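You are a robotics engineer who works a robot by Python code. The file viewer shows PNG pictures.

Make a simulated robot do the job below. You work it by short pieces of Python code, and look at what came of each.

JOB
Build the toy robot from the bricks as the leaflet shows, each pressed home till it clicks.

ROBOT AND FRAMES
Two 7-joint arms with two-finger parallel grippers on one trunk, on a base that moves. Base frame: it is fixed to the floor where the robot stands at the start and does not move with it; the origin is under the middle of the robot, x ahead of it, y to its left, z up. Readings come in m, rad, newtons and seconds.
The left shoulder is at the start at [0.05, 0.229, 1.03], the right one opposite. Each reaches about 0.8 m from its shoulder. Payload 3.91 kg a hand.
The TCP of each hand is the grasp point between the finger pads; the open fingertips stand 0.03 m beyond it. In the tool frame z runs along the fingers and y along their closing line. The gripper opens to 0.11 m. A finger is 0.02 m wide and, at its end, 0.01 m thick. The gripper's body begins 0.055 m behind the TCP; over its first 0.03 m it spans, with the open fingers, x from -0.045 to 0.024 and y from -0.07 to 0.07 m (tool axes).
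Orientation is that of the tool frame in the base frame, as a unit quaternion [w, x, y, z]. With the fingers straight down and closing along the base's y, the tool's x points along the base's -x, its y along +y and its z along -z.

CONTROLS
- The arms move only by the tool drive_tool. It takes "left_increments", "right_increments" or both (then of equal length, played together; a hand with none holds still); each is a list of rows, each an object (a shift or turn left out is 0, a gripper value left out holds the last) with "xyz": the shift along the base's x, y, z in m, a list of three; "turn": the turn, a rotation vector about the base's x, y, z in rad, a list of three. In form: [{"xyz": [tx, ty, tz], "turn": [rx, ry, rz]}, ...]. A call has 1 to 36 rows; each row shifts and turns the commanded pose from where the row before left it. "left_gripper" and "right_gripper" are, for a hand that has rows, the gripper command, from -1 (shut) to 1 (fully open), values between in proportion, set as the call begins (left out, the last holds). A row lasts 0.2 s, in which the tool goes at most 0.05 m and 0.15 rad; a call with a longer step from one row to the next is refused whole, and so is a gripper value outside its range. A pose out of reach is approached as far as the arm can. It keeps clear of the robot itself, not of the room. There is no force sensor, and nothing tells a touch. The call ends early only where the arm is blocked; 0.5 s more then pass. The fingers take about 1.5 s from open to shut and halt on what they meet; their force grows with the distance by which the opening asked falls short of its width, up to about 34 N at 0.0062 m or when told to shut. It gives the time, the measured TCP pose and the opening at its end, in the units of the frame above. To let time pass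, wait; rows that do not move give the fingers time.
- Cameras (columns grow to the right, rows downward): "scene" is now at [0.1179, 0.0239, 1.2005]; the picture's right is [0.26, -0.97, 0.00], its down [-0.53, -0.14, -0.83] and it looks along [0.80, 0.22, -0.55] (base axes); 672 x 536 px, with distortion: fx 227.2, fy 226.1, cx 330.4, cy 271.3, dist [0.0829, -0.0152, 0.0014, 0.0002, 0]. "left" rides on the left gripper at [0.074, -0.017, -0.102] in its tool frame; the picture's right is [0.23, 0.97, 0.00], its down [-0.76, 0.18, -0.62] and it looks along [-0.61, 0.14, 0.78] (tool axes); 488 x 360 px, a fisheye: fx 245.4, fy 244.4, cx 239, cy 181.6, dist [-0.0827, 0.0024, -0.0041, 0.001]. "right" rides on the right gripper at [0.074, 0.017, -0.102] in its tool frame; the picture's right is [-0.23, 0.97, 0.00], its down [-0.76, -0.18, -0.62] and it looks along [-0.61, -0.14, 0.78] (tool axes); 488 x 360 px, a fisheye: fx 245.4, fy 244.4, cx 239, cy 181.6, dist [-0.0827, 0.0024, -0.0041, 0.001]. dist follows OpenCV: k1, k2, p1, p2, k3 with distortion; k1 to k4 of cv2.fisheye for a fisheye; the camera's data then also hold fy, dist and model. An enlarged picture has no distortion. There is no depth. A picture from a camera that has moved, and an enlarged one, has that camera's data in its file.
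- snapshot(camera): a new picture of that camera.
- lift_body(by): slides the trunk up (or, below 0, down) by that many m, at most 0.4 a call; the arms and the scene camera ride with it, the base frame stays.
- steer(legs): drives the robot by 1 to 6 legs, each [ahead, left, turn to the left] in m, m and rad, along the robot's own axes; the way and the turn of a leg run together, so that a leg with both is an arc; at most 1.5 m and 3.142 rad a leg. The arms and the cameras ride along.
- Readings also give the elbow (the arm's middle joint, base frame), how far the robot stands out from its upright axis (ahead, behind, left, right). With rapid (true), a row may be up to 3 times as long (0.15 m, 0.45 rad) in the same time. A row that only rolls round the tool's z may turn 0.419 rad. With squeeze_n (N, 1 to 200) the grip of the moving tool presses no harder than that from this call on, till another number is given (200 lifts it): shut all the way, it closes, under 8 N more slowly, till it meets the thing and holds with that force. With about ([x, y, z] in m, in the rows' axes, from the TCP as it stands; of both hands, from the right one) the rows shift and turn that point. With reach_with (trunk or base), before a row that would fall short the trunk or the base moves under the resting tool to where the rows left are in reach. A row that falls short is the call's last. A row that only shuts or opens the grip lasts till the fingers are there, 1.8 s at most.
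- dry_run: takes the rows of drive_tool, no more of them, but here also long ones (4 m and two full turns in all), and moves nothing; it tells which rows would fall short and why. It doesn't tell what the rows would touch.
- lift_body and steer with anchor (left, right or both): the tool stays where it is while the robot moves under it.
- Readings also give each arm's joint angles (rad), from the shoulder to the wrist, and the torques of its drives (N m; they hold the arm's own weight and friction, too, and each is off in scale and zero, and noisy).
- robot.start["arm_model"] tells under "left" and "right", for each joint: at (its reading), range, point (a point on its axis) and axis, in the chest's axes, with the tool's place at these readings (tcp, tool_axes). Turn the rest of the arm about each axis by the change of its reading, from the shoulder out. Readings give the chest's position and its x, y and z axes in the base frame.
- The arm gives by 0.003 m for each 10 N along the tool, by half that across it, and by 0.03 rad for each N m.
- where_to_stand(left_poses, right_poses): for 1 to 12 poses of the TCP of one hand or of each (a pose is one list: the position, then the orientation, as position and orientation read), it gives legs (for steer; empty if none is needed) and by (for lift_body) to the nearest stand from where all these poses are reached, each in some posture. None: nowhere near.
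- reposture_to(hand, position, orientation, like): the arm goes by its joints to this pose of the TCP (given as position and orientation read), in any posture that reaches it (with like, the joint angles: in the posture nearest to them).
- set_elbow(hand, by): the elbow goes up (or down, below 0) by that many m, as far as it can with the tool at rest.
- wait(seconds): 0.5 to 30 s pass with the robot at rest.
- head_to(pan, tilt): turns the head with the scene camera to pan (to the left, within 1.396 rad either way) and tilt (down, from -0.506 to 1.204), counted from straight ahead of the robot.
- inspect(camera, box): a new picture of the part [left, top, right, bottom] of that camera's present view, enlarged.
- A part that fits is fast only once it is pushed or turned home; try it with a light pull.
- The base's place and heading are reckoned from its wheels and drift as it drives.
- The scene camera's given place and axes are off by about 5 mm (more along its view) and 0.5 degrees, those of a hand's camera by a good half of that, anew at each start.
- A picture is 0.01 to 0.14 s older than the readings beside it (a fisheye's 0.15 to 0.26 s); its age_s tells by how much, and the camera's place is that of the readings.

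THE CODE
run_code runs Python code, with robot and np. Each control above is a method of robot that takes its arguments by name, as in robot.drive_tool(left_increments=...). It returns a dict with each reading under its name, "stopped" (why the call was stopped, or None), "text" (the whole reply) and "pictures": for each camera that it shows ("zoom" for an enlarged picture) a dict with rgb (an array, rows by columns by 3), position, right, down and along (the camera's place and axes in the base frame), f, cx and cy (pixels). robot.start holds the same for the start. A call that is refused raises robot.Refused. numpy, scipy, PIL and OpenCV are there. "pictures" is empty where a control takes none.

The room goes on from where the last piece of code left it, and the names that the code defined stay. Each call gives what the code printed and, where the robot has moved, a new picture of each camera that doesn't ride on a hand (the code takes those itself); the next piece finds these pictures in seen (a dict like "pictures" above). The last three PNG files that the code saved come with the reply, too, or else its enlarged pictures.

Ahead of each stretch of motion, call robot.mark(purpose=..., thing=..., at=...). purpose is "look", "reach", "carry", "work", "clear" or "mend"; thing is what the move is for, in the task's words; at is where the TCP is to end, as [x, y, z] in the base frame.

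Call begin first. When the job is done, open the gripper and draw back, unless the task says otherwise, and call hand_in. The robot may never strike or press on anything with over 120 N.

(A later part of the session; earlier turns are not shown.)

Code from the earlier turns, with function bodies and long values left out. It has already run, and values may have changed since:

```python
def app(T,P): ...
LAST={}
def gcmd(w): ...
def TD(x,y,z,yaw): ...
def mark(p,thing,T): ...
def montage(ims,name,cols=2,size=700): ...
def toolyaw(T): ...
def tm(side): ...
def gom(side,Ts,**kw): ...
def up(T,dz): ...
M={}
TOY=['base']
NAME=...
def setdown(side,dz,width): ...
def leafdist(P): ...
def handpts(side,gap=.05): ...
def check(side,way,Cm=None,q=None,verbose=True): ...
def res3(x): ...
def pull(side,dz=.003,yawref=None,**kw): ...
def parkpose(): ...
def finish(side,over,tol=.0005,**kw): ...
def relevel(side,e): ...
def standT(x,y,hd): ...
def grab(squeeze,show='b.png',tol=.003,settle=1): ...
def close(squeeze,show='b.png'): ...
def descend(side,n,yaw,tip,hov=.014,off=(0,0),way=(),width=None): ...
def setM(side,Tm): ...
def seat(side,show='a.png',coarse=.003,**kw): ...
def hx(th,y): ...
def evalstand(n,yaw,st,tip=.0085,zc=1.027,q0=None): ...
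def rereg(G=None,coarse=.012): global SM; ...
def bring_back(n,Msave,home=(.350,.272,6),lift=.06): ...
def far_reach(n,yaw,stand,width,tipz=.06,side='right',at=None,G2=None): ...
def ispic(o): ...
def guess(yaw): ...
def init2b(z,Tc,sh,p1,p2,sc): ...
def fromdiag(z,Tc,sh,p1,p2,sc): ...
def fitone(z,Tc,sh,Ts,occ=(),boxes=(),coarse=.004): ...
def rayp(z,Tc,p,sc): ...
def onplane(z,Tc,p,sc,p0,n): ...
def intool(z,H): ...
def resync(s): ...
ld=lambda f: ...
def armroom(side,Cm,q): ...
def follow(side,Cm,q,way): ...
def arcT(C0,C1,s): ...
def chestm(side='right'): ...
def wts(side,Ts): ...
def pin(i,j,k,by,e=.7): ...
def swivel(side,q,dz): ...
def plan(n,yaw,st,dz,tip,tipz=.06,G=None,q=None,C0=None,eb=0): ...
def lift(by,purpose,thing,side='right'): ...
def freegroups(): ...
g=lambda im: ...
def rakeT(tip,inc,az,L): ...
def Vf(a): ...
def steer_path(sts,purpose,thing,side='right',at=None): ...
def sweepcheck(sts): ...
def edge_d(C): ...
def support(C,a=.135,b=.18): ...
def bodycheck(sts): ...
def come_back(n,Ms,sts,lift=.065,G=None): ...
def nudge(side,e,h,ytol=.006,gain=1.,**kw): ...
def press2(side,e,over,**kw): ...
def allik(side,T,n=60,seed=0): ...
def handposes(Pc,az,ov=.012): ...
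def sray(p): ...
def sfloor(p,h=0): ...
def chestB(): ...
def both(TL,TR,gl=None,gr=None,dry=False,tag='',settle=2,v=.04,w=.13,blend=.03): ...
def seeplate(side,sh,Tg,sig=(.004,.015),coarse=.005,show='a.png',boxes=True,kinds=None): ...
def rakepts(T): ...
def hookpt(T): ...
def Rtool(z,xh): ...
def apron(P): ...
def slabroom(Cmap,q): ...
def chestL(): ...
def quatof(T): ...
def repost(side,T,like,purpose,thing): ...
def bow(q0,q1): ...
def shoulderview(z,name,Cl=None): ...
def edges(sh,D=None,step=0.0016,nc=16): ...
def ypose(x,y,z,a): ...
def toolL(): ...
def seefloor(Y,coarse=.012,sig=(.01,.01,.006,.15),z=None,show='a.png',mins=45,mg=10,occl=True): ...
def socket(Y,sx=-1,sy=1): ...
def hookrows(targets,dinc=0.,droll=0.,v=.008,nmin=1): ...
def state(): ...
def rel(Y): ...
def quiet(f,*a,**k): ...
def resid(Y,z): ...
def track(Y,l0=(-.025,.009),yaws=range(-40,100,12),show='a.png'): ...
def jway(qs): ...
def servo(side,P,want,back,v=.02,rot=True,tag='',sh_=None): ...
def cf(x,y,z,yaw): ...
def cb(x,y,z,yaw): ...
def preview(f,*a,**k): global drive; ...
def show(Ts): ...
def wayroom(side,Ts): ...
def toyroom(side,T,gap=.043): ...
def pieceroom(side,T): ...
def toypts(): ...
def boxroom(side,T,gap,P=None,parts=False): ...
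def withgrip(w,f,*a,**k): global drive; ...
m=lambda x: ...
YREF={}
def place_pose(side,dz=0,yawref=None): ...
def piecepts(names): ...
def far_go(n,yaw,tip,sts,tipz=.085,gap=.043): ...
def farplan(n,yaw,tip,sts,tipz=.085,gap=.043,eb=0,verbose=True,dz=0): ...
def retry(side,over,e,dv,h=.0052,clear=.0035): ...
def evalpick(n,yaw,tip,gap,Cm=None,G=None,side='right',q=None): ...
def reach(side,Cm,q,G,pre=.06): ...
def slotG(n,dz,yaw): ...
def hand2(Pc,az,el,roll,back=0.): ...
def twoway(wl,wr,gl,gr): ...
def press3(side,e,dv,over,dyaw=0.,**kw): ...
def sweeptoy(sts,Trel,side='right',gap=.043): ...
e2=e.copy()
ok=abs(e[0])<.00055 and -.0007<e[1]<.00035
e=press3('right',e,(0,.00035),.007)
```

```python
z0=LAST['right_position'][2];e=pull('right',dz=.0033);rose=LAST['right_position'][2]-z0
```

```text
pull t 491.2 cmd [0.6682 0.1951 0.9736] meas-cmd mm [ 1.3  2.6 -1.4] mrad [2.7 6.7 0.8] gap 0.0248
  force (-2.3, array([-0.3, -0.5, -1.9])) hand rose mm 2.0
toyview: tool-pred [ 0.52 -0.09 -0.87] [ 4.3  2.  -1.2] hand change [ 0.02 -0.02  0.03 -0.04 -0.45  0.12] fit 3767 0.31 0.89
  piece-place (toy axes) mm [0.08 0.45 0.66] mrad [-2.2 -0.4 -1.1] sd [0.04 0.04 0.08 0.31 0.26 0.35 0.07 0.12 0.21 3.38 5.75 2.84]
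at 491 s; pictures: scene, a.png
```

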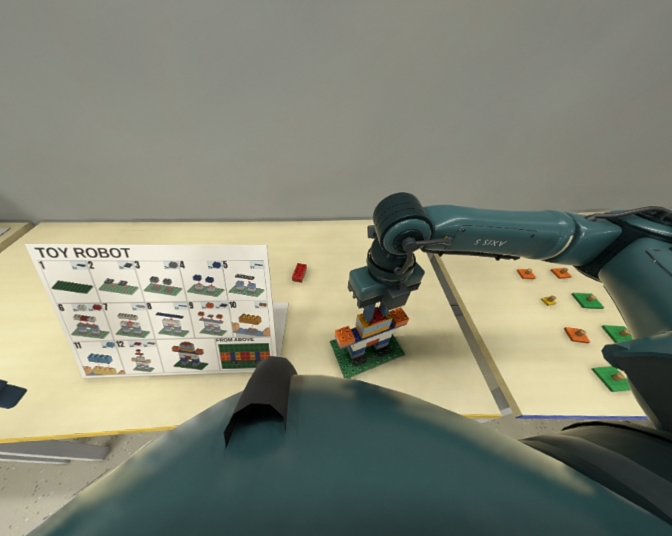

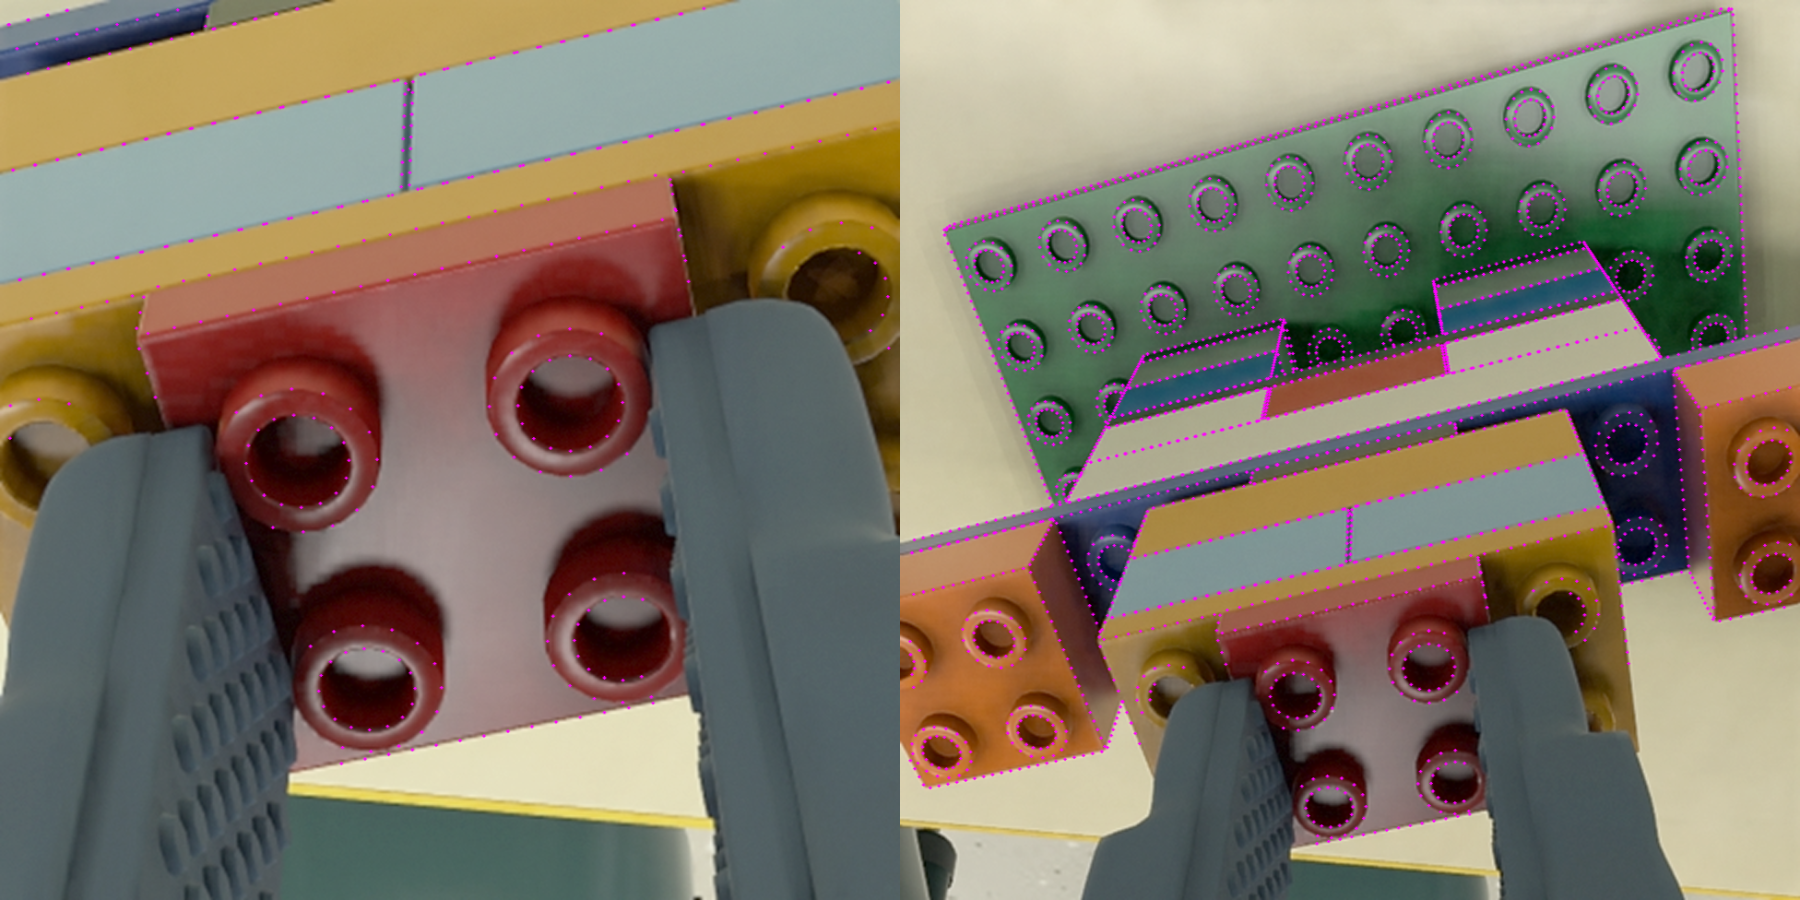

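```python
setdown('right',.0025,.043);YREF.clear()
T=tm('right');Cm=chestm();p=app(Cm,[.31,-.40,0]);way=[up(T,.05),TD(p[0],p[1],1.06,toolyaw(T)+np.radians(-15))]
Ts,gp,kw=preview(gom,'right',way);P=toypts();print([boxroom('right',T_w,.08,P) for T_w in Ts]);wayroom('right',Ts)
r=gom('right',way,dry=True)
if 'short' not in r['text']:
    mark('clear',NAME['redpl'],M['right']@way[-1]);gom('right',way,grip=gcmd(.08),tag='draw back')
    vs=rereg(G=[list(TOY)],coarse=.006)
    from PIL import Image
    ims=[]
    for box in ([322,285,420,385],[335,290,410,345],[325,325,415,385],[275,250,325,295]):
        ims.append(g(robot.inspect(camera='scene',box=box)['pictures']['zoom']['rgb']))
    montage(ims,'b.png',cols=2,size=800)
```

```text
set down t 491.7 cmd [0.6682 0.1951 0.9711] meas-cmd mm [ 0.6  1.9 -1.2] mrad [2.7 6.7 0.8] gap 0.0248
open t 492.3 cmd [0.6682 0.1951 0.9711] meas-cmd mm [ 0.7  1.8 -1.1] mrad [2.7 6.7 0.8] gap 0.0426
[0.023, 0.048, 0.056, 0.064, 0.083, 0.108, 0.134, 0.159, 0.172, 0.172, 0.172]
  ik err 0.0 {'upper': 0.437, 'fore': 0.221, 'wrist': 0.198, 'hand': 0.164} end q [ 1.3   1.64 -1.08  2.18 -1.43  1.74  0.65] toy room 0.055
dry 11 every row is in reach
draw back t 494.7 cmd [ 0.7155 -0.0481  1.0652] meas-cmd mm [ 0.1  1.4 -1. ] mrad [ 8.1 -1.5  3.9] gap 0.0797
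scenereg [ 0.07  0.17 -0.06] [ 0.4 -0.6 -2.2] 4397 0.29 0.93
  map shift at table [ 0.4 -0.4  0. ] -2.2
at 495 s; pictures: scene, b.png
```

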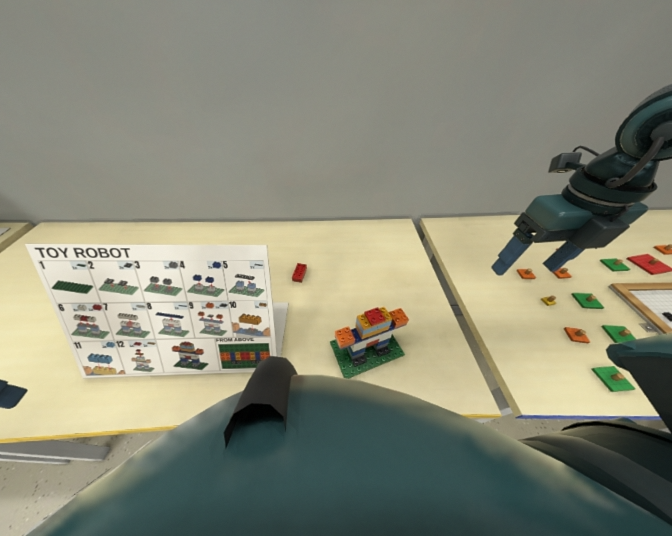

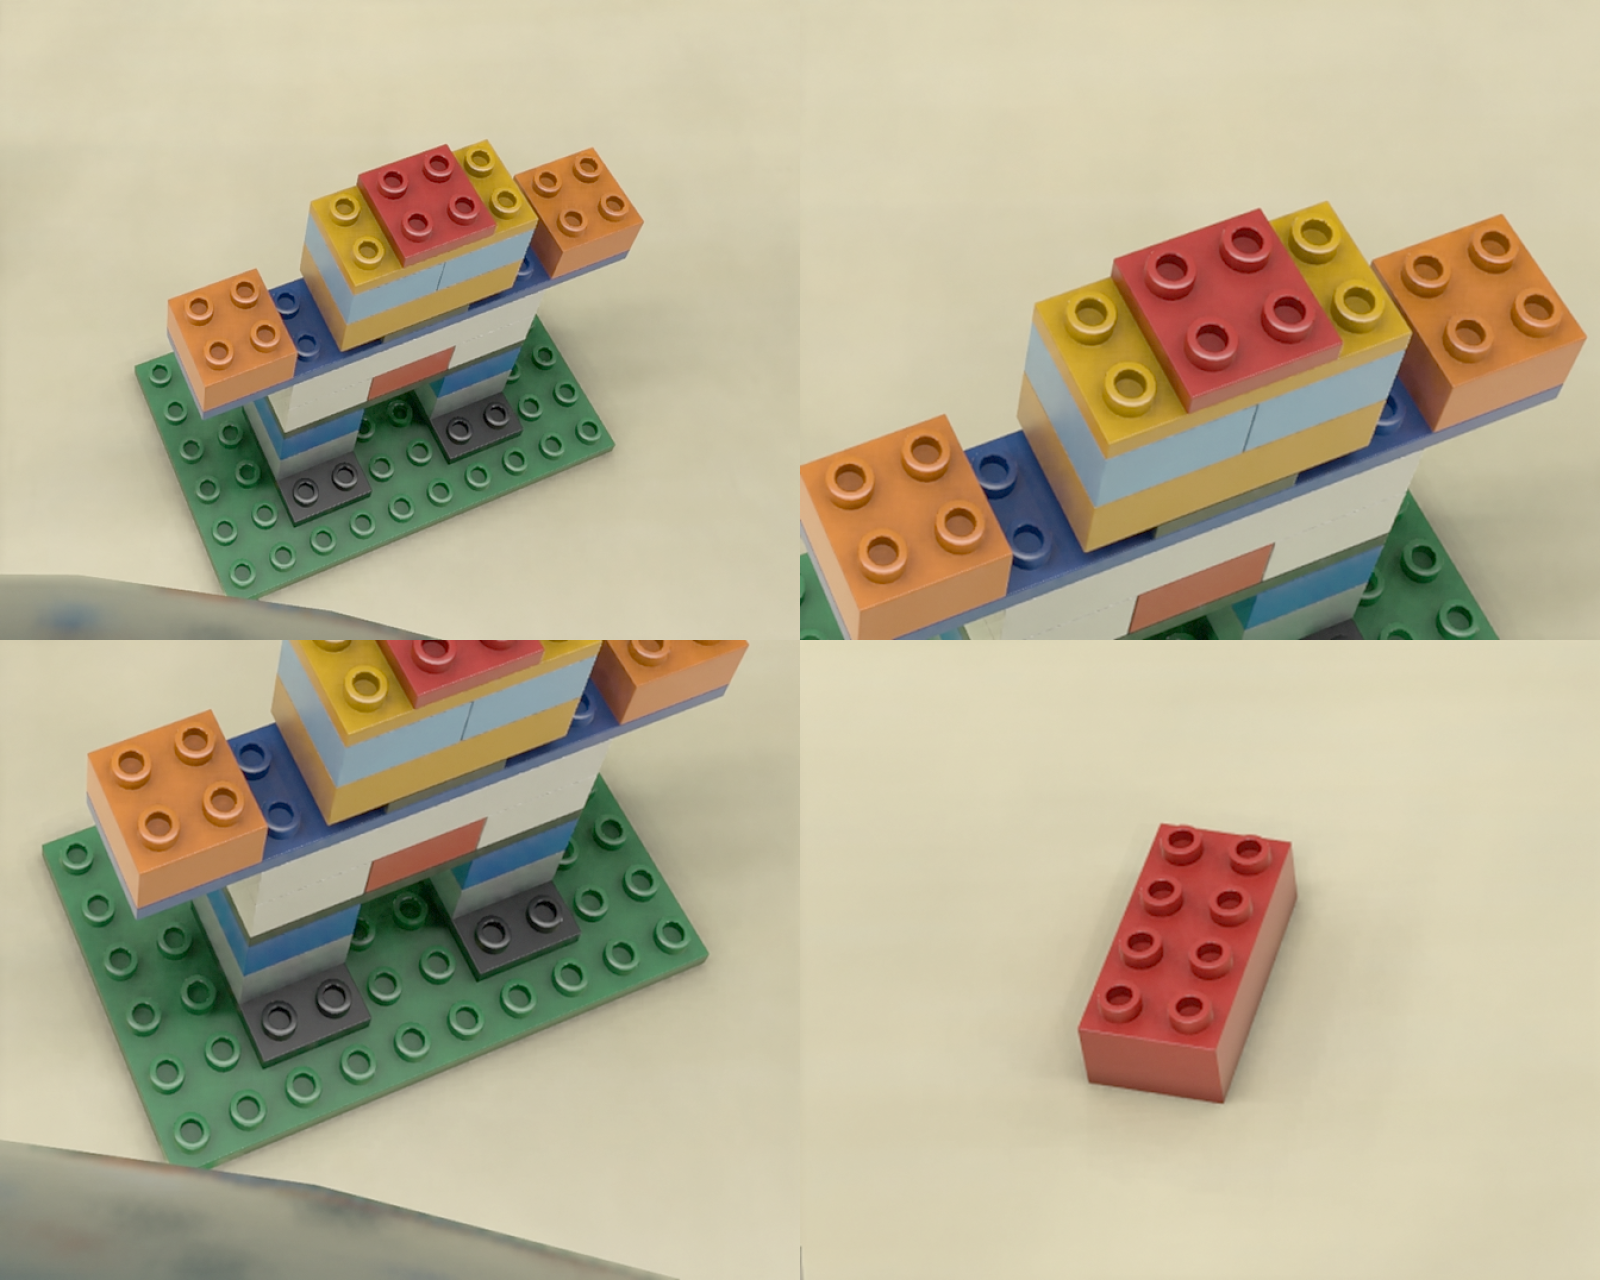

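```python
r = robot.snapshot(camera="scene")
from PIL import Image
im = Image.fromarray(r["pictures"]["scene"]["rgb"])
im.resize((im.width*2, im.height*2), Image.LANCZOS).save("final_scene.png")
print(r["text"][:1500])
```

```text
taken
at 495 s; pictures: final_scene.png
```

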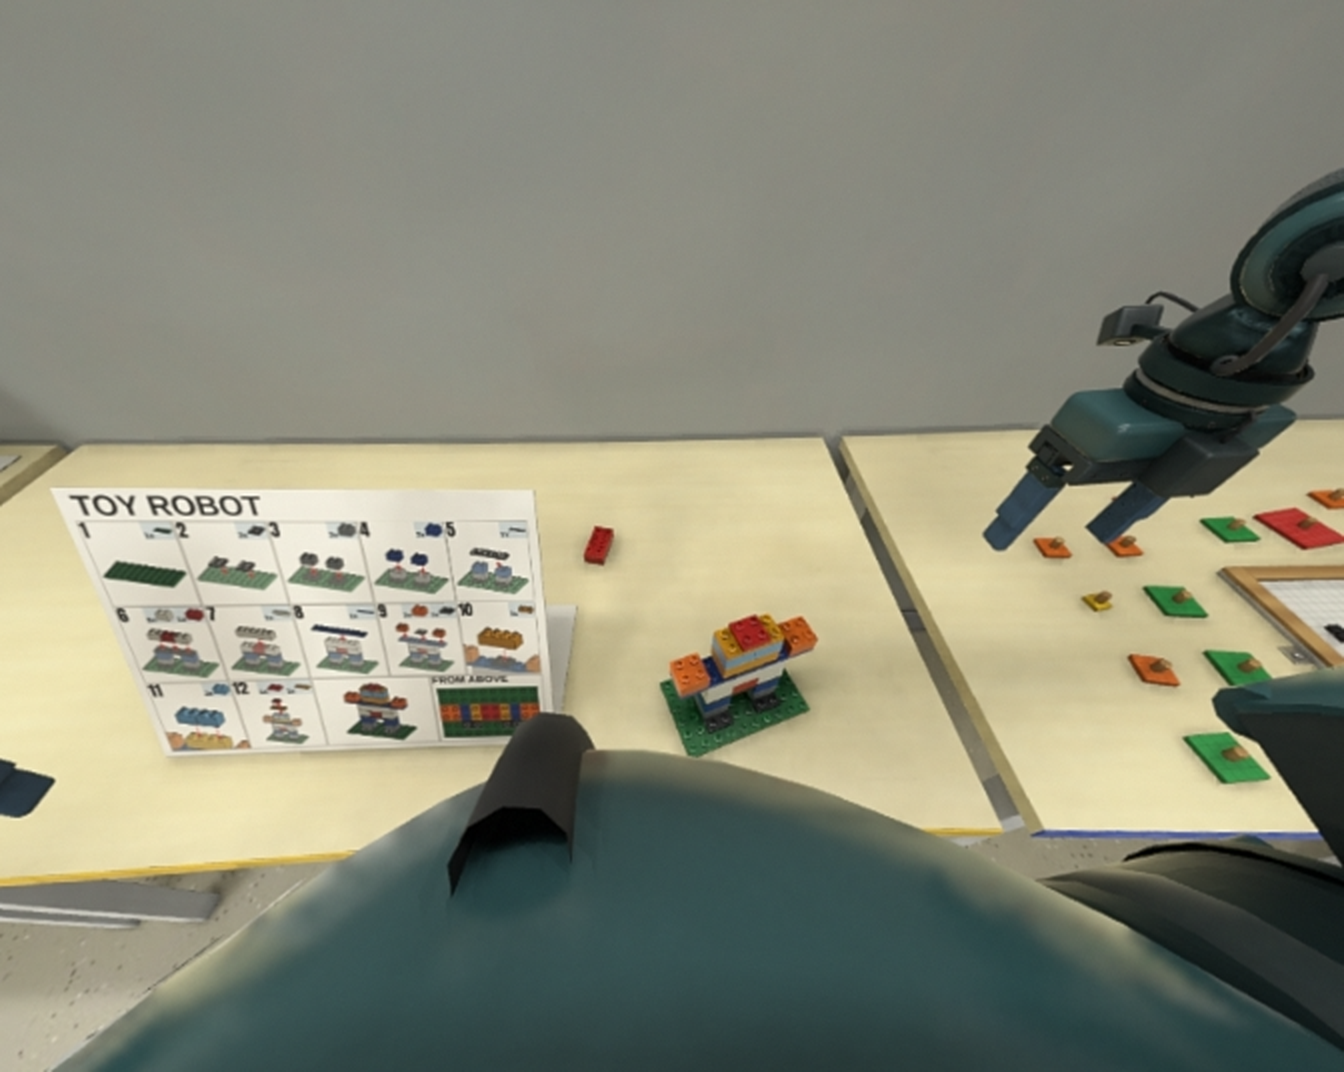

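Request:
hand_in()

```text
Handed in.
```

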